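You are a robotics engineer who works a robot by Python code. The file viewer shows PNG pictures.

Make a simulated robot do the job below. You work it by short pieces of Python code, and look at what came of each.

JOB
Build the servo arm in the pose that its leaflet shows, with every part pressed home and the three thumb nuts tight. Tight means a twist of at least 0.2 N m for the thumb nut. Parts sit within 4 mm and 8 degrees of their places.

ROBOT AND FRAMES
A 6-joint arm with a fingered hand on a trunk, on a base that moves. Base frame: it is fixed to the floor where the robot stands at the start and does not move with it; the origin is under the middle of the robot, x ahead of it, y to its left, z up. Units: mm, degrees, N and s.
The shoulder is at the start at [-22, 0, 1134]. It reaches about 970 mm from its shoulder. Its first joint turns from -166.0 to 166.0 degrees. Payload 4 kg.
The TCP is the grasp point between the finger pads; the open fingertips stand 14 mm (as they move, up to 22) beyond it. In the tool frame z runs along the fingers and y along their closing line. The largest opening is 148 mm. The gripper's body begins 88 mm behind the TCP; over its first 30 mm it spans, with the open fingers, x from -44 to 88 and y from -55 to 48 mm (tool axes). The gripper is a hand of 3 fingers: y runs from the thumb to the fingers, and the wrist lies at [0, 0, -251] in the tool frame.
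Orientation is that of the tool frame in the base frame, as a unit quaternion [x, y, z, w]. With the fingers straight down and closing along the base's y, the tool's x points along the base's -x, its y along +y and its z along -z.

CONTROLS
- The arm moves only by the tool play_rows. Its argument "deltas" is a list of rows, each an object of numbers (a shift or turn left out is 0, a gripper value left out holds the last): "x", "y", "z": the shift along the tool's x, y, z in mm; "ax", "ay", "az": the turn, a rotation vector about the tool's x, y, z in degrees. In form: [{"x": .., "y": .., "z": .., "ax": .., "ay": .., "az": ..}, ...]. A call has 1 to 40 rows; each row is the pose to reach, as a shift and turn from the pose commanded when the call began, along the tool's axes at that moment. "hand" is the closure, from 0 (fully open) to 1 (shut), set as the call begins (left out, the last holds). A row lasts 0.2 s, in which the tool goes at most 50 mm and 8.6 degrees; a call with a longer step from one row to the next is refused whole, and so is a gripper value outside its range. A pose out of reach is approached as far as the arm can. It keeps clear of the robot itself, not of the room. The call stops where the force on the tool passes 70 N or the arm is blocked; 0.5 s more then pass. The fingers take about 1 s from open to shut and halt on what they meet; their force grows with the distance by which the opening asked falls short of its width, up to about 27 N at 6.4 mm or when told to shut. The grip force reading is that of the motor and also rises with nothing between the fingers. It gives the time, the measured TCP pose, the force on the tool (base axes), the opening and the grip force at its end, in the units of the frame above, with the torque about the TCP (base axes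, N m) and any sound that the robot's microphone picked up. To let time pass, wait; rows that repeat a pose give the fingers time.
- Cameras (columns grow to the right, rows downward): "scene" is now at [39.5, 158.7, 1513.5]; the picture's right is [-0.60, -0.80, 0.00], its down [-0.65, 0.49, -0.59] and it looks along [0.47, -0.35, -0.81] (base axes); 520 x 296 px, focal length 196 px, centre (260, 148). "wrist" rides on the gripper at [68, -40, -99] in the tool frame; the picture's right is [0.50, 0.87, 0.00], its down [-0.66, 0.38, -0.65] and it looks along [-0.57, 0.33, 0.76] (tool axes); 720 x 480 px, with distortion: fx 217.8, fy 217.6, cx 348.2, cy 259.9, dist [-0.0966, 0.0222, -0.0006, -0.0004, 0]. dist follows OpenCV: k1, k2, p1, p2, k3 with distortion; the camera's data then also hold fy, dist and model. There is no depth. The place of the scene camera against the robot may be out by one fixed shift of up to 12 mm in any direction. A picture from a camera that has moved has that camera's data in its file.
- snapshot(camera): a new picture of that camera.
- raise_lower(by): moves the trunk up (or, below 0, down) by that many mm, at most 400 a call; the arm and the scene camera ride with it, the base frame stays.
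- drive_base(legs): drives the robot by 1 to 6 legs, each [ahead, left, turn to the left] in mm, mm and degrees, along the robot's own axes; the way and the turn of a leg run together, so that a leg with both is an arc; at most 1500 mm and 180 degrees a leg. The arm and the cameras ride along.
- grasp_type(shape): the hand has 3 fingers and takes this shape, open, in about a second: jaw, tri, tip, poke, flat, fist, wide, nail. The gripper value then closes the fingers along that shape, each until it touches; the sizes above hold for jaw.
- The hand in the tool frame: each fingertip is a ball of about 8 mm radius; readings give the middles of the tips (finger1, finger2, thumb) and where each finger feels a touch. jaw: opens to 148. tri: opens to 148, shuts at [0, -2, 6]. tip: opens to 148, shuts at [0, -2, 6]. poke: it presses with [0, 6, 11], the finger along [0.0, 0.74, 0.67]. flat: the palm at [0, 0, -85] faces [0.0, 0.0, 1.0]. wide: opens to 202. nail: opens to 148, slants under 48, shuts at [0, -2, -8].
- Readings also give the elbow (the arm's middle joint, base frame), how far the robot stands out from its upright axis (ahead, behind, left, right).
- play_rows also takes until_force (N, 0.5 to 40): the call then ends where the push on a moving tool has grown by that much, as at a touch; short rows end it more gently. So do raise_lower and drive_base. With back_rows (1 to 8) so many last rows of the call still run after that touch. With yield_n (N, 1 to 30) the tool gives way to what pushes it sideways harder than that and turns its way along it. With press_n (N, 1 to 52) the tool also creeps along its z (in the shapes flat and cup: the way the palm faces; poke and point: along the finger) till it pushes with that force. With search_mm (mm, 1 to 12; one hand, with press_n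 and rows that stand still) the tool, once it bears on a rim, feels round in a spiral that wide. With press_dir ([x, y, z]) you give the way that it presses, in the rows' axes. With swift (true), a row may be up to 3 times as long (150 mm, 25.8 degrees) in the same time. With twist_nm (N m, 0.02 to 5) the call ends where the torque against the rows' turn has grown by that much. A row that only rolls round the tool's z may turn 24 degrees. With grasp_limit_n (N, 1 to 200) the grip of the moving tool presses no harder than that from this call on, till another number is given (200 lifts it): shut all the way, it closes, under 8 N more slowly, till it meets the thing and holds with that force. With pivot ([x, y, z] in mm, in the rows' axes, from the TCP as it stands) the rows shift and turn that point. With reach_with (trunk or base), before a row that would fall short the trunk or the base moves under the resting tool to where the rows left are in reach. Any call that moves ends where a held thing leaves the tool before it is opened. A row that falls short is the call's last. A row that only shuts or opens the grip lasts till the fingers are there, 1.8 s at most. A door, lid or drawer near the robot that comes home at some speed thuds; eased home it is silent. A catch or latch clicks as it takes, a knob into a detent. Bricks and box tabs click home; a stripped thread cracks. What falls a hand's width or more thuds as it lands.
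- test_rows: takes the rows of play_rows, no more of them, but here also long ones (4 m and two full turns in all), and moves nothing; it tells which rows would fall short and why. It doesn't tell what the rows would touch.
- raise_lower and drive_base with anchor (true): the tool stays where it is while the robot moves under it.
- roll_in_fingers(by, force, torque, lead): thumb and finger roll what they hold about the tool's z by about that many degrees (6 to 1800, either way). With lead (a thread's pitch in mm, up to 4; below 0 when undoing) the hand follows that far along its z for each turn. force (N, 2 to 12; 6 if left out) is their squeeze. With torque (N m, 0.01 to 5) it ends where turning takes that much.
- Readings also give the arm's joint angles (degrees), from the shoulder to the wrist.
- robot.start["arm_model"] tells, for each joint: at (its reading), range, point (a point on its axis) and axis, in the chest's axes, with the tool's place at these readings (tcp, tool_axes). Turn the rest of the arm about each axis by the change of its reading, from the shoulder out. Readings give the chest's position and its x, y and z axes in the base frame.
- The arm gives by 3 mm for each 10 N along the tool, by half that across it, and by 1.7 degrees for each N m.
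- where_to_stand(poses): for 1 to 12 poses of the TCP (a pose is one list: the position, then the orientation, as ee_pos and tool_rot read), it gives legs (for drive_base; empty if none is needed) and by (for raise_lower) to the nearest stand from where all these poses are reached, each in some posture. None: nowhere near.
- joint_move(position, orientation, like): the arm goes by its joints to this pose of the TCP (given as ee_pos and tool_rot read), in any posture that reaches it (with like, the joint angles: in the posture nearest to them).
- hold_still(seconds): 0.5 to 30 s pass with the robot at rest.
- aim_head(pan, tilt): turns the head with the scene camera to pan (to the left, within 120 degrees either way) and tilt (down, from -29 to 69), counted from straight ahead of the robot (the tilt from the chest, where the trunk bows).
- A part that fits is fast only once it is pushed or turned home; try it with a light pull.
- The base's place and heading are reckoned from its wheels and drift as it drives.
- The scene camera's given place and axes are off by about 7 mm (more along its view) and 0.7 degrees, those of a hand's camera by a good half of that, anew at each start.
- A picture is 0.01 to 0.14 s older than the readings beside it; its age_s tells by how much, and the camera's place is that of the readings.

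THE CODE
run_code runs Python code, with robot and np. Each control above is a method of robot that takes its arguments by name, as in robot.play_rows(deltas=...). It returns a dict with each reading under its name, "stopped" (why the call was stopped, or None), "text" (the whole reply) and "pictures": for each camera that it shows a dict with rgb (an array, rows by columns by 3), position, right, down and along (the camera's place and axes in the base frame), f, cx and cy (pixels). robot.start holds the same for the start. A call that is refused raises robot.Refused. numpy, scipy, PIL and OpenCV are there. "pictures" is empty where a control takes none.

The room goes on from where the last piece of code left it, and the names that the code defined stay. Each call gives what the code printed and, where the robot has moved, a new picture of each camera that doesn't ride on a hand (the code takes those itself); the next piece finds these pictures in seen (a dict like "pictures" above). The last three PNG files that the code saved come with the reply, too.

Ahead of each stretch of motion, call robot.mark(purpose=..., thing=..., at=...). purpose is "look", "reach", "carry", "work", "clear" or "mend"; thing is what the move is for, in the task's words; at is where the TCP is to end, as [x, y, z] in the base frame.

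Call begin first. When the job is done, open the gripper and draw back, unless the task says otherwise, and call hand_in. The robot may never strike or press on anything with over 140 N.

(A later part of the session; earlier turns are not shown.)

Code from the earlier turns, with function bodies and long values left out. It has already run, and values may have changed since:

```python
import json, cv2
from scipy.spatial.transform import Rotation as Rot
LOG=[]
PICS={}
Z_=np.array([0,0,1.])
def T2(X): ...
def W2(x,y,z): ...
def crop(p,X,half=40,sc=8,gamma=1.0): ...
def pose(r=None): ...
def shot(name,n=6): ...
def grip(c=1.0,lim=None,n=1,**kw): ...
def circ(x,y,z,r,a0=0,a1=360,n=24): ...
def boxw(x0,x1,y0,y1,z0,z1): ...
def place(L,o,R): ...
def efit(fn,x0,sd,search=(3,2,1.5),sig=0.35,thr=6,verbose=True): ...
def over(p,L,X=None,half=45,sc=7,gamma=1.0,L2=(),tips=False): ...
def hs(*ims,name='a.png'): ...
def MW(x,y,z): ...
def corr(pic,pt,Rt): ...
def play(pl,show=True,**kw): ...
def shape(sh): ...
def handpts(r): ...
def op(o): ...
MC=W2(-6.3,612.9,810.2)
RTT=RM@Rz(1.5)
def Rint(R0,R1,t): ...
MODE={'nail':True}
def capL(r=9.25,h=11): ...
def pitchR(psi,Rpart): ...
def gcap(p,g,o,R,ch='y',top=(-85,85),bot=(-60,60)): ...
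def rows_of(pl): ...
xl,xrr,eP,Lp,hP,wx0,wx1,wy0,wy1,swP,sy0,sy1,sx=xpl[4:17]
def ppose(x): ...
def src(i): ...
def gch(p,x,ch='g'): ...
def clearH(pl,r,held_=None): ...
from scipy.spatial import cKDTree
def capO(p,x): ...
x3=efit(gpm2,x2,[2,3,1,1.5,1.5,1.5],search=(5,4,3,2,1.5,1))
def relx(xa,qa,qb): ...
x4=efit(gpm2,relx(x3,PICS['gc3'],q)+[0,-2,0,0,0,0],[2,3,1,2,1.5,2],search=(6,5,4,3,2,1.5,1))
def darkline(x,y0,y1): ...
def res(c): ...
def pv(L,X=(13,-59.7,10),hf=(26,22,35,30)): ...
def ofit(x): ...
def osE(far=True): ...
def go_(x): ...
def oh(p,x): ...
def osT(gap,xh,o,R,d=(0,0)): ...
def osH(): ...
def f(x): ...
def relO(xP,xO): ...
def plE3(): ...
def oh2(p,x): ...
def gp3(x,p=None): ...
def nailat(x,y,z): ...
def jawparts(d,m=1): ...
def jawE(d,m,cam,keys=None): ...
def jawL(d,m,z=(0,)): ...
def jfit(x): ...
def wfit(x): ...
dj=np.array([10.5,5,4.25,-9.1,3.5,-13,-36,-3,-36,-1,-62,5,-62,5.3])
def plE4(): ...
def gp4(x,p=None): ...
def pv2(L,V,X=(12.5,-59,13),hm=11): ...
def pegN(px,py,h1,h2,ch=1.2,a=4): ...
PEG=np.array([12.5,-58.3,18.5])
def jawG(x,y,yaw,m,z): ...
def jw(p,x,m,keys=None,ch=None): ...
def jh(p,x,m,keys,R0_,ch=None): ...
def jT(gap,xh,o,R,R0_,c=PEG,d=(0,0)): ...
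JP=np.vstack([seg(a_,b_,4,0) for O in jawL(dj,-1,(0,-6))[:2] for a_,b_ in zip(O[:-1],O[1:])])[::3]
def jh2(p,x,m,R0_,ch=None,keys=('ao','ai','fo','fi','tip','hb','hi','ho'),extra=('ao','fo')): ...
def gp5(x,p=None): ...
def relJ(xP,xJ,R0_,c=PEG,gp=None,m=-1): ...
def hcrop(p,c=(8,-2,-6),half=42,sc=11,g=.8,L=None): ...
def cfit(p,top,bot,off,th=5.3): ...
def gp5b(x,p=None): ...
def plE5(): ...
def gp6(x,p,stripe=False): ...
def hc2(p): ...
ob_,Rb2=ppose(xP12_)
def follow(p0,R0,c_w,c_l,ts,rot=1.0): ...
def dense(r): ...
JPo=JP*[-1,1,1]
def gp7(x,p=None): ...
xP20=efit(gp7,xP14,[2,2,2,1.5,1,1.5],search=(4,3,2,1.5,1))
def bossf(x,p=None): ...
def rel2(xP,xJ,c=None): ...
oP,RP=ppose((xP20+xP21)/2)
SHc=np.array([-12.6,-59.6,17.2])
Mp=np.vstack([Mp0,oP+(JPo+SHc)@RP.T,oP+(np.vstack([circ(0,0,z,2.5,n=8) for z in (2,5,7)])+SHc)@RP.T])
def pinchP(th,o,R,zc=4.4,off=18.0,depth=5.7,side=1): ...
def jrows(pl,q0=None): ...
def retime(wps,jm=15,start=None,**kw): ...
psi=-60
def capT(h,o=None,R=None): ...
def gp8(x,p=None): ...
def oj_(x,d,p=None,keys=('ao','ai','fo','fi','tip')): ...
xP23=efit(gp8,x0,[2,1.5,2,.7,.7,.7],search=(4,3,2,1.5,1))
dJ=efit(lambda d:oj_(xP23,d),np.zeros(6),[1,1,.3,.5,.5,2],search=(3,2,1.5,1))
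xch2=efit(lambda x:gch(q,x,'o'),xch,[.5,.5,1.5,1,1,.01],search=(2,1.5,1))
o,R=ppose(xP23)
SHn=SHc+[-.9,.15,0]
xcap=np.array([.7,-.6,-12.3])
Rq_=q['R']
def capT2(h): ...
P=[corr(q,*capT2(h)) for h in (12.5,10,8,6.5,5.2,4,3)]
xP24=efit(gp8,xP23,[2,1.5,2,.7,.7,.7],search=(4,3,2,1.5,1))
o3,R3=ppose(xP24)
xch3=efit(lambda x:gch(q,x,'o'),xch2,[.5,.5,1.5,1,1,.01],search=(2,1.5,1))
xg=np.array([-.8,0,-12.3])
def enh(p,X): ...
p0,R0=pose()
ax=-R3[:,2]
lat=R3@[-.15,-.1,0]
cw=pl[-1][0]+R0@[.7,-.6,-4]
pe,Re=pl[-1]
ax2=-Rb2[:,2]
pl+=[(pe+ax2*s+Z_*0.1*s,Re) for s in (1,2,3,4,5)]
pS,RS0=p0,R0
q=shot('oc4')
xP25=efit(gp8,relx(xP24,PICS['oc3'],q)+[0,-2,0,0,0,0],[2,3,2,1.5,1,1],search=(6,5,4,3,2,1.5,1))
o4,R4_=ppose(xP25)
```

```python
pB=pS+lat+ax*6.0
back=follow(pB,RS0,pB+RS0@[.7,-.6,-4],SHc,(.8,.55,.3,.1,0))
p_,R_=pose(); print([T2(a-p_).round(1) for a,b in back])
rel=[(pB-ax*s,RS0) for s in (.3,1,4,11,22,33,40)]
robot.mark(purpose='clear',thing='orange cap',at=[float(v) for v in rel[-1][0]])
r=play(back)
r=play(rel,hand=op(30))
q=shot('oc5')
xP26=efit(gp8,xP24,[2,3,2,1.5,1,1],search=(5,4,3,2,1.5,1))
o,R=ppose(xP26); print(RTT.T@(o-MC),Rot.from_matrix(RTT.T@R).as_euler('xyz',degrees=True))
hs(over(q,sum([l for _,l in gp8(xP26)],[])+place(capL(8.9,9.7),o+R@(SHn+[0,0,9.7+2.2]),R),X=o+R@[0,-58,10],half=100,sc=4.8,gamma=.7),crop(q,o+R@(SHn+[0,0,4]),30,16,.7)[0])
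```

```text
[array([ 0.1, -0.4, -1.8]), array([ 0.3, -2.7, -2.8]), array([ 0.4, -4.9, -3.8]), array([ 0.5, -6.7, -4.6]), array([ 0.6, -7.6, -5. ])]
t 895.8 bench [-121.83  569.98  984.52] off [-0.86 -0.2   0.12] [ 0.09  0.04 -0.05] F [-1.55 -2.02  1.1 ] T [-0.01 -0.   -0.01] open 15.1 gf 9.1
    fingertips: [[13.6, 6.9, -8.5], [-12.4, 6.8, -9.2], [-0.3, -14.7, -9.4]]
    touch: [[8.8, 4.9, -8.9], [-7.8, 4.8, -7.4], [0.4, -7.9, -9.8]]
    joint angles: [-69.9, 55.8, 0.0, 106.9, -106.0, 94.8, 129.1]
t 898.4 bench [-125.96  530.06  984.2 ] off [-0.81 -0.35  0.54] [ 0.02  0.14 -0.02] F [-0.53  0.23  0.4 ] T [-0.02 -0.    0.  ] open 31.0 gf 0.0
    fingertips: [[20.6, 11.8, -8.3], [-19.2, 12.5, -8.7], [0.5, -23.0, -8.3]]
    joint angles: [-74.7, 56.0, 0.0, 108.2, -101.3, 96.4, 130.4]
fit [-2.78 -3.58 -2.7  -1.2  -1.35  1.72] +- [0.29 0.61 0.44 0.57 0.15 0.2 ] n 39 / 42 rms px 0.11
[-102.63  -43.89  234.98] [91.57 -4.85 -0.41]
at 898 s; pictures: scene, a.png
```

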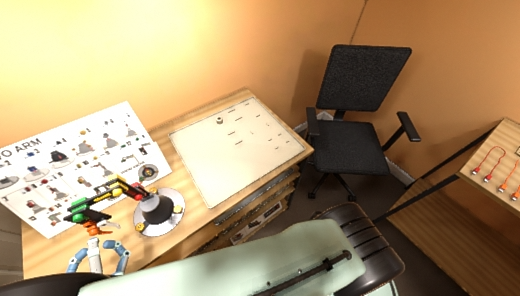

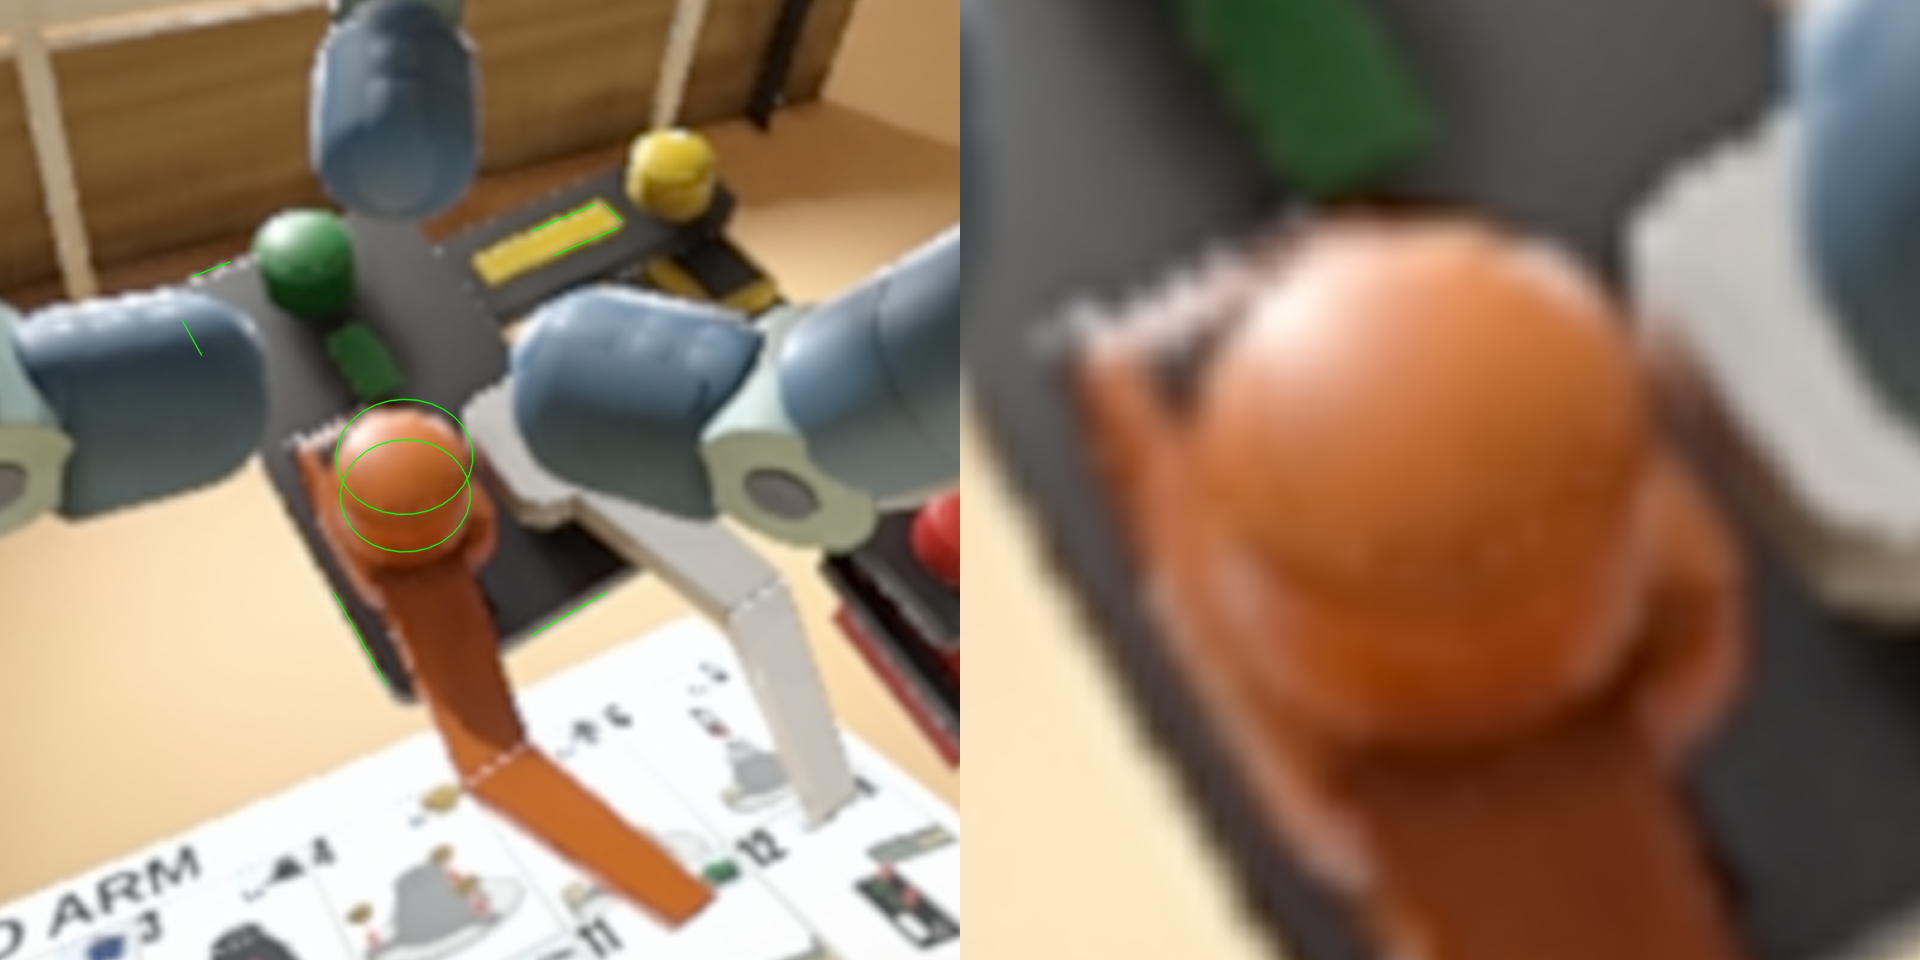

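```python
g=efit(lambda g:gcap(q,g,o+R@SHn,R,'o',top=(-70,10),bot=(-40,40)),[0.5,0,0],[3,.3,.3],search=(3,2,1.5,1))
oP,RP=ppose((xP26+xP23+xP20)/3)
def boxpts(x0,x1,y0,y1,z0,z1,s=2.):
    g=np.stack(np.meshgrid(*[np.linspace(a,b,int((b-a)/s)+2) for a,b in((x0,x1),(y0,y1),(z0,z1))],indexing='ij'),-1)
    m=np.ones(g.shape[:3],bool); m[1:-1,1:-1,1:-1]=False; return g[m]
OB={'gservo':boxpts(-8.2,21.8,-7.5,7.5,-39,-7.2),'ylink':boxpts(-15,100,-12.5,12.5,-23.2,-17.2),'plate':boxpts(xl,xrr,-Lp,eP,-6,0),'gcap':boxpts(-9,9,-9,9,0,10),
    'oservo':boxpts(-19.8,-4.8,-67.6,-37.8,-19.5,10),'ojaw':JPo+SHc,'wjaw':JP+PEG,'ocap':np.vstack([circ(SHc[0],SHc[1],z,8.9,n=24) for z in (18,21,24,27,29)]+[circ(SHc[0],SHc[1],29,4,n=8)])}
TR={k:cKDTree(v) for k,v in OB.items()}
MODE['nail']=False
def clO(p_,R_,r_):
    H=handpts(r_); Q=(p_+H@R_.T-oP)@RP; return {k:int(t.query(Q)[0].min()) for k,t in TR.items()}
for th in (15,25):
    pq,Rq=pinchP(th,oP,RP,zc=4.0)
    for s,r_ in ((40,48),(20,48),(0,48),(0,37),(0,34)): print(th,s,r_,clO(pq-Rq[:,2]*s,Rq,r_))
Mp=np.vstack([Mp,oP+OB['ocap']@RP.T])
th=22; pq,Rq=pinchP(th,oP,RP,zc=4.0); p0,R0=pose()
print(np.degrees(Rot.from_matrix(R0.T@Rq).magnitude()),T2(pq))
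hv=pq-Rq[:,2]*42
wps=[(p0+W2(-22,-2,22),Rint(R0,Rq,.35)),(p0+W2(-42,22,48),Rint(R0,Rq,.75)),(hv-Rq[:,2]*8,Rq),(hv,Rq)]
kw=dict(blend=20,v=34,w=7)
plx=retime(wps,jm=15,**kw); J=jrows(plx); print(len(plx),np.round(J[::2,:6]))
print(clearH(plx,48),clearH(plx[:4],82),clearH([pose()],85)); print(robot.test_rows(deltas=rows_of(plx+[(pq,Rq)]))['text'])
```

```text
fit [-0.63 -0.4  -0.02] +- [0.44 0.18 0.2 ] n 31 / 34 rms px 0.2
15 40 48 {'gservo': 1, 'ylink': 9, 'plate': 24, 'gcap': 31, 'oservo': 19, 'ojaw': 34, 'wjaw': 38, 'ocap': 29}
15 20 48 {'gservo': 4, 'ylink': 17, 'plate': 24, 'gcap': 36, 'oservo': 11, 'ojaw': 23, 'wjaw': 26, 'ocap': 14}
15 0 48 {'gservo': 6, 'ylink': 20, 'plate': 24, 'gcap': 41, 'oservo': 11, 'ojaw': 21, 'wjaw': 21, 'ocap': 9}
15 0 37 {'gservo': 1, 'ylink': 12, 'plate': 15, 'gcap': 34, 'oservo': 1, 'ojaw': 14, 'wjaw': 16, 'ocap': 1}
15 0 34 {'gservo': 1, 'ylink': 10, 'plate': 12, 'gcap': 32, 'oservo': 0, 'ojaw': 12, 'wjaw': 15, 'ocap': 0}
25 40 48 {'gservo': 7, 'ylink': 11, 'plate': 24, 'gcap': 33, 'oservo': 18, 'ojaw': 34, 'wjaw': 40, 'ocap': 29}
25 20 48 {'gservo': 7, 'ylink': 16, 'plate': 24, 'gcap': 36, 'oservo': 11, 'ojaw': 23, 'wjaw': 27, 'ocap': 14}
25 0 48 {'gservo': 9, 'ylink': 22, 'plate': 24, 'gcap': 44, 'oservo': 11, 'ojaw': 21, 'wjaw': 21, 'ocap': 9}
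25 0 37 {'gservo': 7, 'ylink': 15, 'plate': 15, 'gcap': 36, 'oservo': 1, 'ojaw': 14, 'wjaw': 16, 'ocap': 1}
25 0 34 {'gservo': 8, 'ylink': 13, 'plate': 12, 'gcap': 34, 'oservo': 0, 'ojaw': 12, 'wjaw': 15, 'ocap': 0}
124.57029107560831 [-138.23  580.39  981.66]
20 [[ -75.   56.  108. -101.   96.  130.]
 [ -75.   56.  103.  -95.   96.  131.]
 [ -76.   57.   93.  -84.   96.  131.]
 [ -75.   57.   83.  -74.   98.  131.]
 [ -74.   58.   72.  -66.  100.  131.]
 [ -71.   59.   61.  -58.  102.  133.]
 [ -68.   61.   51.  -50.  105.  135.]
 [ -65.   62.   41.  -41.  108.  138.]
 [ -61.   62.   36.  -33.  108.  143.]
 [ -57.   60.   36.  -23.  105.  150.]
 [ -55.   58.   40.  -20.  101.  153.]]
[28 32 32 32 33 35 37 37 36 32 29 27 24 22 19 17 17 14 10  6] [33 36 41 44] [34]
every row is in reach
fingertips at the last pose, as now bent (base frame): [[611.0, 50.0, 995.0], [572.0, 59.0, 993.0], [599.0, 85.0, 978.0]]
at 898 s; pictures: scene
```

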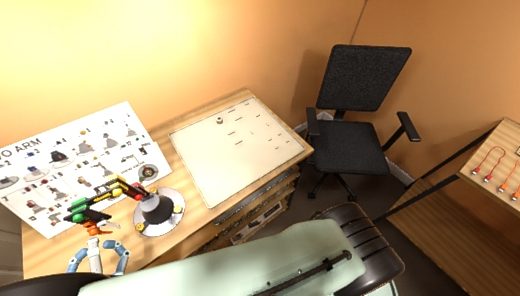

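```python
th=26; pq,Rq=pinchP(th,oP,RP,zc=4.0); p0,R0=pose()
dv=RP@[-28,20,0]; hv=pq+dv
for s in (1,.6,.3,0): print(s,clO(pq+dv*s,Rq,48))
wps=[(p0+W2(-18,0,18),Rint(R0,Rq,.35)),(p0+W2(-38,22,30),Rint(R0,Rq,.75)),(hv+dv*.2,Rq),(hv,Rq)]
kw=dict(blend=20,v=36,w=7.6)
plx=retime(wps,jm=15,**kw); J=jrows(plx); print(len(plx),J[:,2].min(),np.round(J[-1]))
cl=clearH(plx,50); print(cl,clearH(plx[:5],82)); t=robot.test_rows(deltas=rows_of(plx+[(pq,Rq)]))['text']; print(t)
assert cl.min()>=10 and t.startswith('every row')
robot.mark(purpose='reach',thing='orange cap',at=[float(v) for v in pq])
shape('tip'); MODE['nail']=False
plx=retime(wps,jm=15,**kw)
r=play(plx,hand=op(80))
q=shot('oc6')
def stackL(o,R,gap=0): return place(boxw(xl,xrr,-Lp,eP,-6,0)+boxw(-19.6,-4.8,-67.5,-37.9,-19.3,10),o,R)+place(capL(8.9,9.7),o+R@(SHc+[0,0,9.7+gap]),R)+place(jawL(dj,1,(0,-6))[:2],o+R@SHc,R)
hs(over(q,stackL(oP,RP),X=oP+RP@[-12,-55,4],half=90,sc=5.4,gamma=.7,tips=True),crop(q,oP+RP@[-12,-55,4],90,5.4,.7)[0])
```

```text
1 {'gservo': 22, 'ylink': 23, 'plate': 26, 'gcap': 42, 'oservo': 17, 'ojaw': 27, 'wjaw': 41, 'ocap': 21}
0.6 {'gservo': 16, 'ylink': 20, 'plate': 24, 'gcap': 41, 'oservo': 11, 'ojaw': 22, 'wjaw': 31, 'ocap': 12}
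0.3 {'gservo': 12, 'ylink': 21, 'plate': 24, 'gcap': 43, 'oservo': 11, 'ojaw': 21, 'wjaw': 25, 'ocap': 9}
0 {'gservo': 9, 'ylink': 22, 'plate': 24, 'gcap': 44, 'oservo': 11, 'ojaw': 21, 'wjaw': 21, 'ocap': 9}
20 3.4485788703100946 [-56.  78.   3. -24. 120. 146.]
[28 32 34 34 34 35 36 35 31 28 25 22 20 20 21 19 19 19 19 16] [33 36 41 44 47]
every row is in reach
fingertips at the last pose, as now bent (base frame): [[611.0, 50.0, 994.0], [572.0, 60.0, 992.0], [599.0, 84.0, 975.0]]
tip [[70.9, 41.1, 6.5], [-69.7, 40.6, 6.3], [-0.4, -80.5, 7.5]] 144.5 None
t 903.8 bench [-167.05  582.95  997.08] off [ 0.4   0.08 -0.85] [ 0.09 -0.06  0.03] F [-0.01  1.61  0.2 ] T [ 0.04  0.03 -0.02] open 79.3 gf 0.1
    fingertips: [[40.4, 23.9, 6.4], [-40.9, 23.4, 6.3], [-0.9, -47.8, 6.5]]
    joint angles: [-56.1, 70.1, 0.0, 19.8, -22.9, 112.3, 149.8]
at 904 s; pictures: scene, a.png
```

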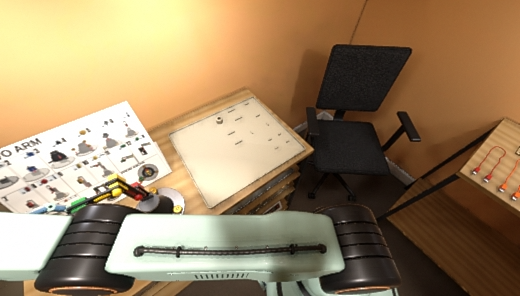

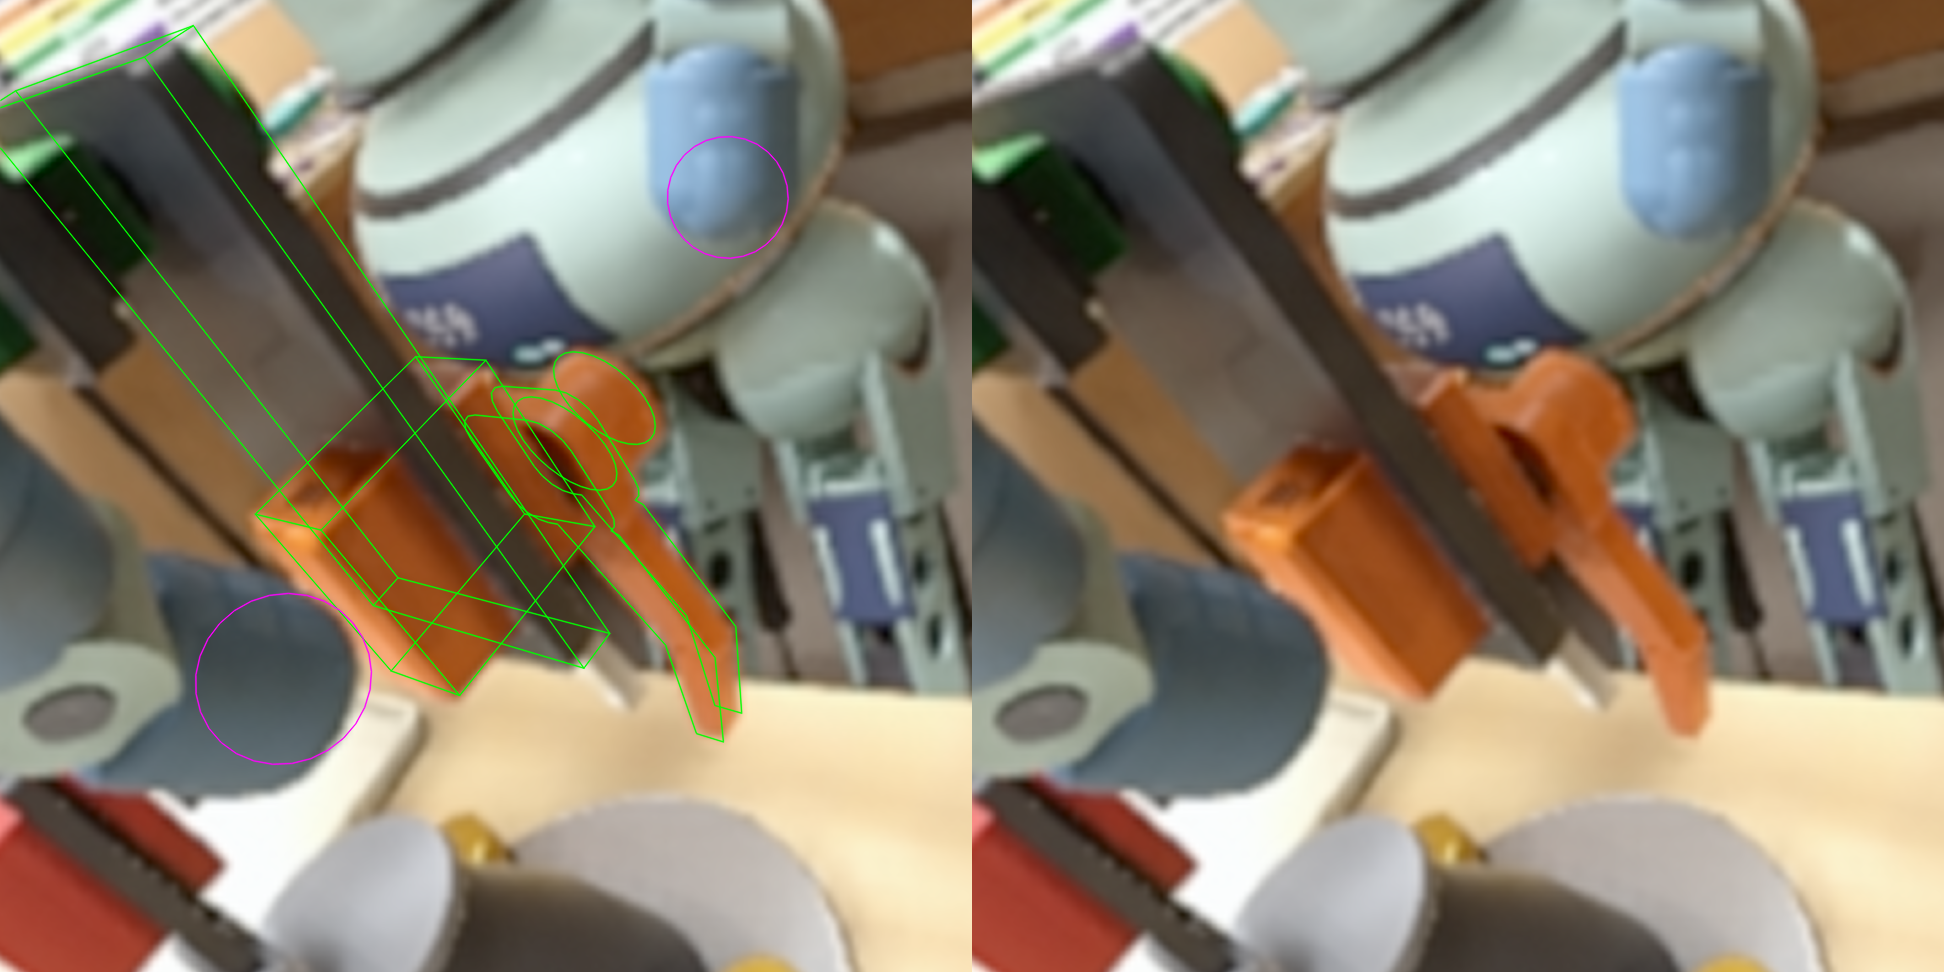

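```python
pq,Rq=pinchP(th,oP,RP,zc=4.2,off=17.2,depth=5.5)
pc,Rc=corr(q,pq,Rq); p0,R0=pose()
plP=[(p0+(pc-p0)*t,Rc) for t in (0.15,0.38,0.62,0.82,0.94,1.0)]
r=play(plP,until_force=3)
q=shot('oc7',3)
if not r['stopped']:
    for t in q['tips']: print('tip in plate frame',RP.T@(q['tcp']+q['R']@t-oP))
    robot.mark(purpose='work',thing='orange cap',at=[float(v) for v in pq])
    r=grip(op(42),lim=25,n=3)
q=shot('oc8')
for t in q['tips']: print('tip in plate frame',RP.T@(q['tcp']+q['R']@t-oP))
hs(over(PICS['oc7'],stackL(oP,RP),X=oP+RP@[-12,-55,4],half=90,sc=5.4,gamma=.7),over(q,stackL(oP,RP),X=oP+RP@[-12,-55,4],half=90,sc=5.4,gamma=.7))
```

```text
t 905.7 bench [-136.9   579.55  981.13] off [ 1.14 -1.06 -0.22] [ 0.16 -0.13  0.18] F [0.16 0.32 0.3 ] T [ 0.03  0.02 -0.03] open 79.3 gf 0.0
    fingertips: [[40.4, 23.9, 6.4], [-40.9, 23.4, 6.3], [-0.9, -47.8, 6.5]]
    joint angles: [-54.8, 59.1, 0.0, 44.8, -21.9, 98.8, 154.0]
tip in plate frame [ -5.39 -56.76 -35.73]
tip in plate frame [ -5.7  -57.04  45.57]
tip in plate frame [-69.68 -88.38   5.66]
t 907.6 bench [-137.67  579.55  981.71] off [ 0.37 -1.06  0.35] [ 0.17 -0.14  0.15] F [-1.33  0.13  0.9 ] T [ 0.   -0.02 -0.01] open 43.9 gf 0.2
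    mean force: [0.14, -1.73, 0.12]
    fingertips: [[30.1, 16.8, 8.0], [-31.1, 16.6, 7.5], [-0.5, -29.6, 5.2]]
    touch: [[24.4, 16.8, 7.9], [-24.8, 16.6, 8.2], -]
    joint angles: [-54.8, 59.2, 0.0, 44.5, -21.9, 99.0, 154.0]
    heard: snap
tip in plate frame [-11.78 -60.57 -25.45]
tip in plate frame [-12.08 -60.35  35.76]
tip in plate frame [-54.65 -78.49   5.18]
at 908 s; pictures: scene, a.png
```

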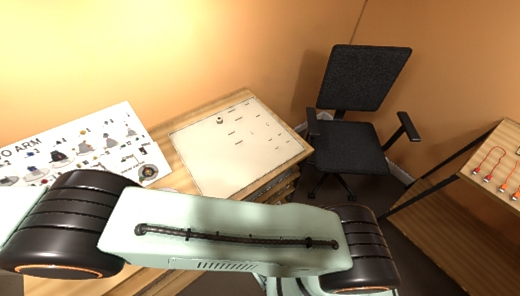

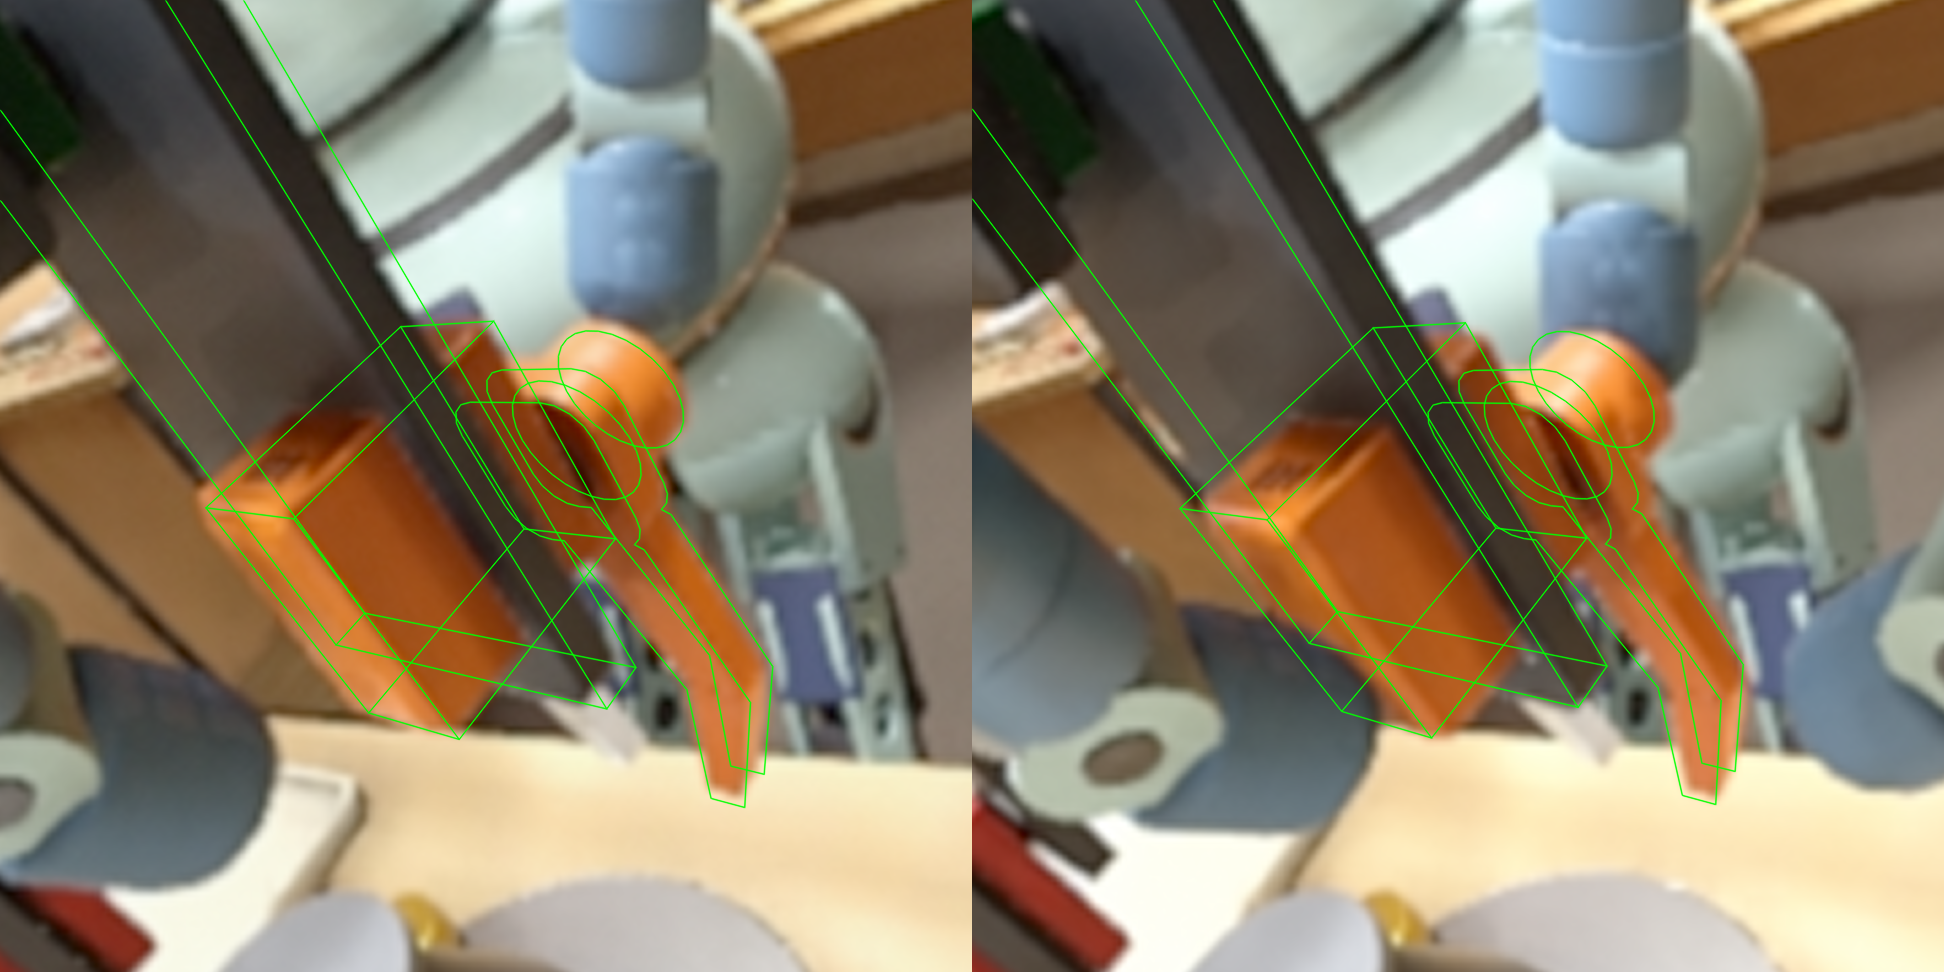

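```python
for L in LOG:
    h=[l for l in L['text'].split('\n') if l.startswith('heard')]
    if h: print(L['time_s'],h,(RTT.T@(np.array(L['ee_pos'])-MC)).round(),L['shape'],L['opening'],np.round(L['wrist_force'],1))
print(list(PICS.keys()))
```

```text
35.0 ['heard: snap'] [12. -8. 36.] jaw 23.4 [-0.5  1.   1.2]
437.6 ['heard: snap'] [ 2. -2. 88.] tip 45.1 [-2.5  0.9  5. ]
485.1 ['heard: snap'] [ -7.   5. 140.] tip 23.8 [-1.6  0.3  0.4]
524.1 ['heard: snap'] [ -1.   6. 151.] nail 32.3 [-3.   2.4 -0.5]
549.7 ['heard: snap'] [ -3.  -9. 151.] nail 0.0 [-10.8   2.2   2.1]
570.7 ['heard: snap'] [-12.  -5. 236.] tip 24.1 [-2.9  0.6 -2.1]
593.2 ['heard: thud'] [ 27. -64. 249.] nail 7.0 [ 0. -1.  0.]
634.1 ['heard: snap'] [ -5.  -6. 245.] nail 26.2 [-4.  -0.2 -1.5]
663.4 ['heard: snap'] [ -7. -65. 242.] nail 40.7 [ 0.4 -0.3  0.5]
697.9 ['heard: snap'] [-84. -28. 217.] tip 34.7 [-3.1  0.8  1.4]
743.2 ['heard: snap'] [-97. -24. 231.] tip 52.2 [-2.8  1.4  0.4]
779.7 ['heard: snap'] [-119.  -28.  242.] nail 49.1 [ 0.8  0.2 -1.5]
812.7 ['heard: snap'] [-134.  -49.  197.] tip 29.6 [-2.1  1.   0.9]
836.0 ['heard: snap'] [-90. -43. 182.] nail 22.7 [-2.6  0.3 -1.2]
869.5 ['heard: snap'] [-110.  -41.  179.] nail 22.2 [-3.   0.6  0.2]
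907.6 ['heard: snap'] [-128.  -45.  172.] tip 43.9 [0.3 1.3 0.9]
['tray0', 'leaf0', 'L1', 'L2', 'L3', 'L4', 'L5', 'plate0', 'tray1', 'blue0', 'blue1', 'blue2', 'blue3', 'blue4', 'blue5', 'blue6', 'cone0', 'cone1', 'cone2', 'cone3', 'cone4', 'n3a', 'n3b', 'n3c', 'n3d', 'n3e', 'n3f', 'n3g', 'n3h', 'n3i', 'n3j', 'n3k', 'n3l', 'n3m', 'n3n', 'n3o', 'n3p', 'n3q', 'n3r', 'n3s', 'n3t', 'n2a', 'n2b', 'n2c', 'n2d', 'n2e', 'n2f', 'n2g', 'n2h', 'n1a', 'n1b', 'n1c', 'n1d', 'n1e', 'n1f', 'n1g', 'n1h', 'n1i', 'n1j', 'tt0', 'tt1', 'tt2', 'tt3', 'br0', 'br1', 'br2', 'br3', 'br4', 'br5', 'br6', 'br7', 'br8', 'br9', 'br10', 'br11', 'red0', 'red1', 'red2', 'red3', 'red4', 'red5', 'red6', 'rl0', 'rl1', 'rl2', 'rl3', 'rl4', 'rl5', 'rl6', 'rl7', 'rl8', 'rl9', 'rl10', 'rl11', 'rl12', 'rl13', 'rl14', 'rl15', 'rc0', 'rc1', 'rc2', 'rc3', 'rc4', 'rc5', 'rc6', 'rc7', 'rc8', 'rc9', 'rc10', 'rc11', 'ye0', 'ye1', 'ye2', 'ye3', 'ye4', 'ye5', 'ye6', 'ye7', 'yl0', 'yl1', 'yl2', 'yl3', 'f0', 'f1', 'f2', 'f3', 'f4', 'f5', 'f6', 'f7', 'f8', 'f9', 'f10', 'f11', 'f12', 'f13', 'f14', 'yc0', 'yc1', 'yc2', 'yc3', 'yc4', 'yc5', 'yc6', 'yc7', 'yc8', 'gs0', 'gs1', 'gs2', 'gs3', 'gs4', 'gs5', 'gs6', 'gs7', 'gs8', 'gs9', 'gs10', 'gs11', 'bp0', 'bp1', 'bp2', 'gp0', 'gp1', 'gp2', 'gp3', 'gp4', 'gp5', 'gp6', 'gc0', 'gc1', 'gc2', 'gc3', 'gc4', 'gc5', 'gc6', 'gc7', 'gc8', 'os0', 'os1', 'os2', 'os3', 'os4', 'os5', 'os6', 'os7', 'os8', 'os9', 'os10', 'os11', 'os12', 'os13', 'wj0', 'wj1', 'wj2', 'wj3', 'wj4', 'wj5', 'wj6', 'oj0', 'oj1', 'oj2', 'oj3', 'oj4', 'oj5', 'oj6', 'oj7', 'oj8', 'oj9', 'oj10', 'oc0', 'oc1', 'oc2', 'oc3', 'oc4', 'oc5', 'oc6', 'oc7', 'oc8']
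at 908 s; pictures: none, as the robot has not moved
```

```python
for k in ('L1','L2','L3','L4','L5','leaf0'): print(k,T2(PICS[k]['position']).round(),PICS[k].get('stand'))
for L in LOG:
    if 437<L['time_s']<482: print(L['time_s'],(RTT.T@(np.array(L['ee_pos'])-MC)).round(1),(RTT.T@np.array(L['wrist_force'])).round(1),L['shape'],L['opening'],L['grip_force'],(L['stopped'] or '')[:40])
hs(*[PICS[k]['rgb'] for k in ('L1','L2')]); hs(*[PICS[k]['rgb'] for k in ('L3','L4')],name='b.png')
```

```text
L1 [-100.  724. 1028.] 1
L2 [-45. 683. 957.] 1
L3 [-222.  685.  956.] 1
L4 [-222.  636.  896.] 1
L5 [-45. 631. 897.] 1
leaf0 [-110.  587. 1072.] 1
437.6 [ 2.4 -1.8 88.1] [-0.3 -2.6  5. ] tip 45.1 14.1 stopped in row 17: the force on the tool
439.7 [ 41.   17.7 131.4] [ 0.5  0.1 -0.7] tip 66.1 0.1 
443.1 [445.8 304.7  37.4] [ 0.2 -0.6  0.1] tip 42.8 0.0 
444.9 [445.1 306.9  12.1] [-0.  -0.3  2.4] tip 42.4 0.0 
446.0 [445.1 307.   10.8] [-0.1 -0.1  0.1] tip 32.7 16.1 
447.4 [423.5 270.3  71.3] [-0.6 -0.7 -0.5] tip 32.1 16.5 
451.2 [ 45.3   8.  192. ] [ 0.2  0.2 -0.4] tip 32.7 15.5 
453.2 [ -0.   12.7 179. ] [ 0.2  0.3 -0.8] tip 32.8 15.8 
456.5 [ -0.5  14.5 152. ] [0.7 0.6 3.3] tip 33.5 11.8 
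457.9 [ -0.4  14.7 152.3] [ 0.3 -0.   3.2] tip 33.5 15.9 stopped in row 4: the force on the tool 
459.6 [ -0.1  14.8 150.9] [ 3.   1.  16.5] tip 32.1 24.8 
461.1 [ -1.6  13.7 154.6] [ 1.6 -0.9  0.1] tip 32.2 24.9 
462.0 [  0.2  14.1 156.3] [-1.  -0.   0.4] tip 32.6 18.0 
464.4 [  2.1  15.  150.8] [ 6.4  0.9 30.9] tip 31.7 27.3 
465.8 [  5.9 -14.8 156.9] [-0.3  0.8 -0.6] tip 47.1 0.0 
471.2 [512.2 266.5  64. ] [0.8 0.4 0. ] tip 42.6 0.1 
472.4 [513.1 266.8  32.3] [0.  0.3 0.1] tip 42.6 0.1 
473.9 [513.1 266.7  32.1] [0.1 0.7 0.3] tip 25.1 17.5 
479.5 [  0.9 -39.5 142.2] [-0.5 -0.2 -1.2] tip 23.9 17.2 
480.6 [ -6.9 -25.2 141.5] [-0.5  0.8 -0.9] tip 23.3 17.9 
at 908 s; pictures: a.png, b.png
```

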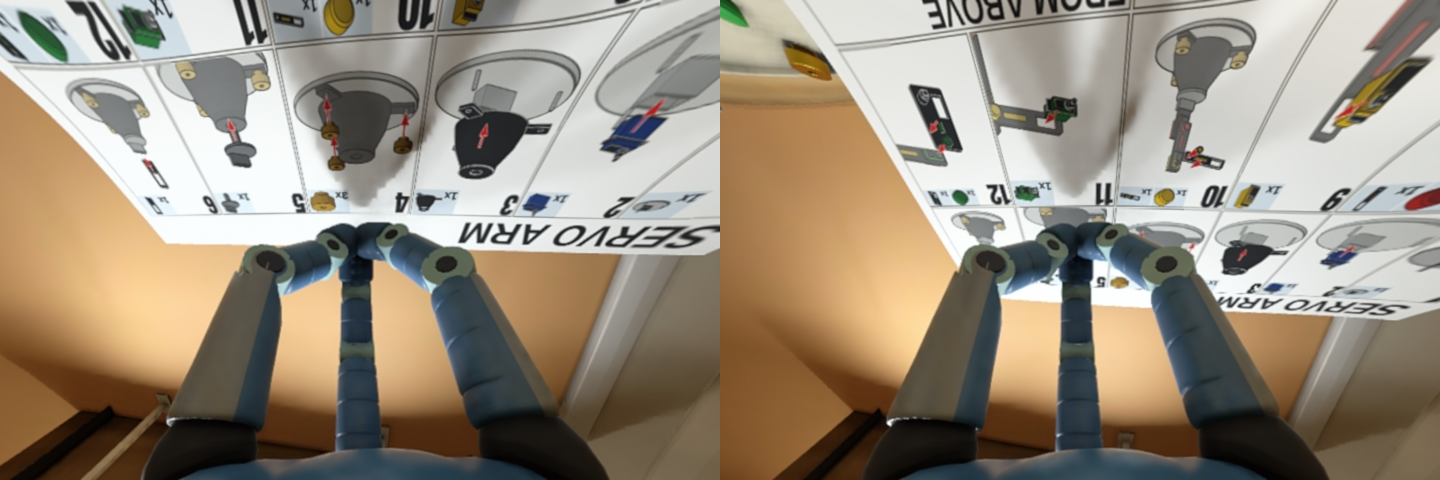

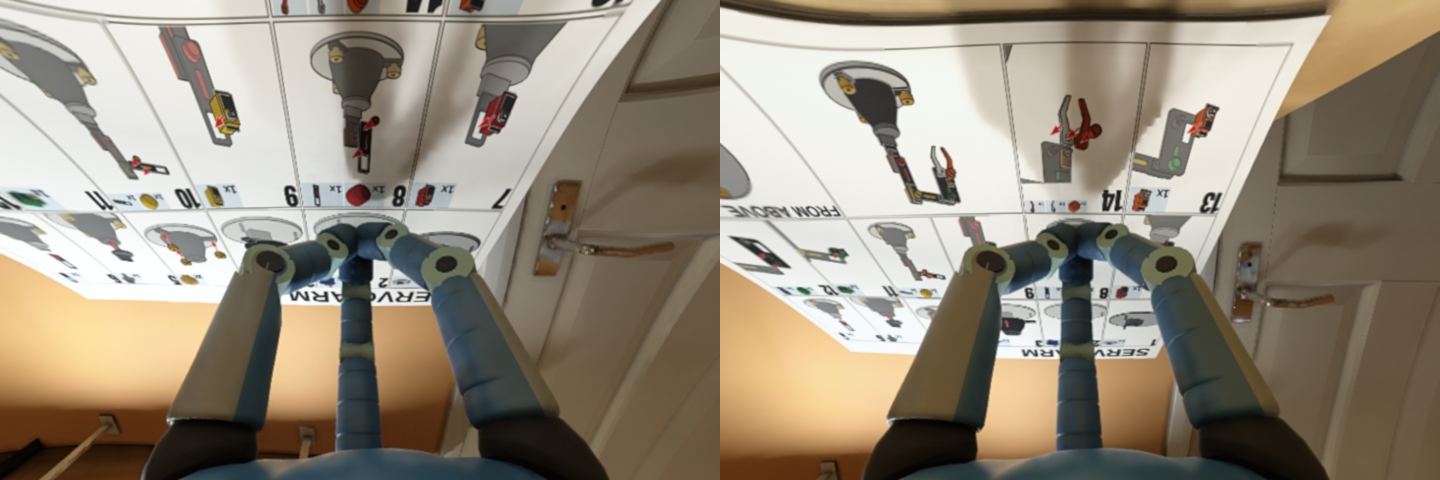

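```python
ids=[i for i in range(1,400) if 'bracket' in src(i)]; print(ids)
def up(p,u0,u1,v0,v1,sc=6,g=1.0):
    a=p['f32'][v0:v1,u0:u1] if 'f32' in p else p['rgb'][v0:v1,u0:u1].astype(np.float32)
    a=cv2.resize(a,None,fx=sc,fy=sc,interpolation=cv2.INTER_CUBIC).clip(0,255)[::-1,::-1]; return np.ascontiguousarray((255*(a/255)**g).astype(np.uint8))
hs(up(PICS['L1'],55,300,50,225,5),up(PICS['L3'],440,570,20,215,4.5))
hs(*[crop(PICS[k],MW(0,0,115),60,4,.7)[0] for k in ('br4','br5','br10','br11')],name='b.png')
hs(*[crop(PICS[k],MW(0,0,115),60,4,.7)[0] for k in ('red3','red4','oj8','oc6')],name='c.png')
```

```text
[18, 112, 118, 119, 120, 122, 123, 124, 126, 127, 128, 130, 131, 133, 136, 137, 275, 278, 283, 323]
at 908 s; pictures: a.png, b.png, c.png
```

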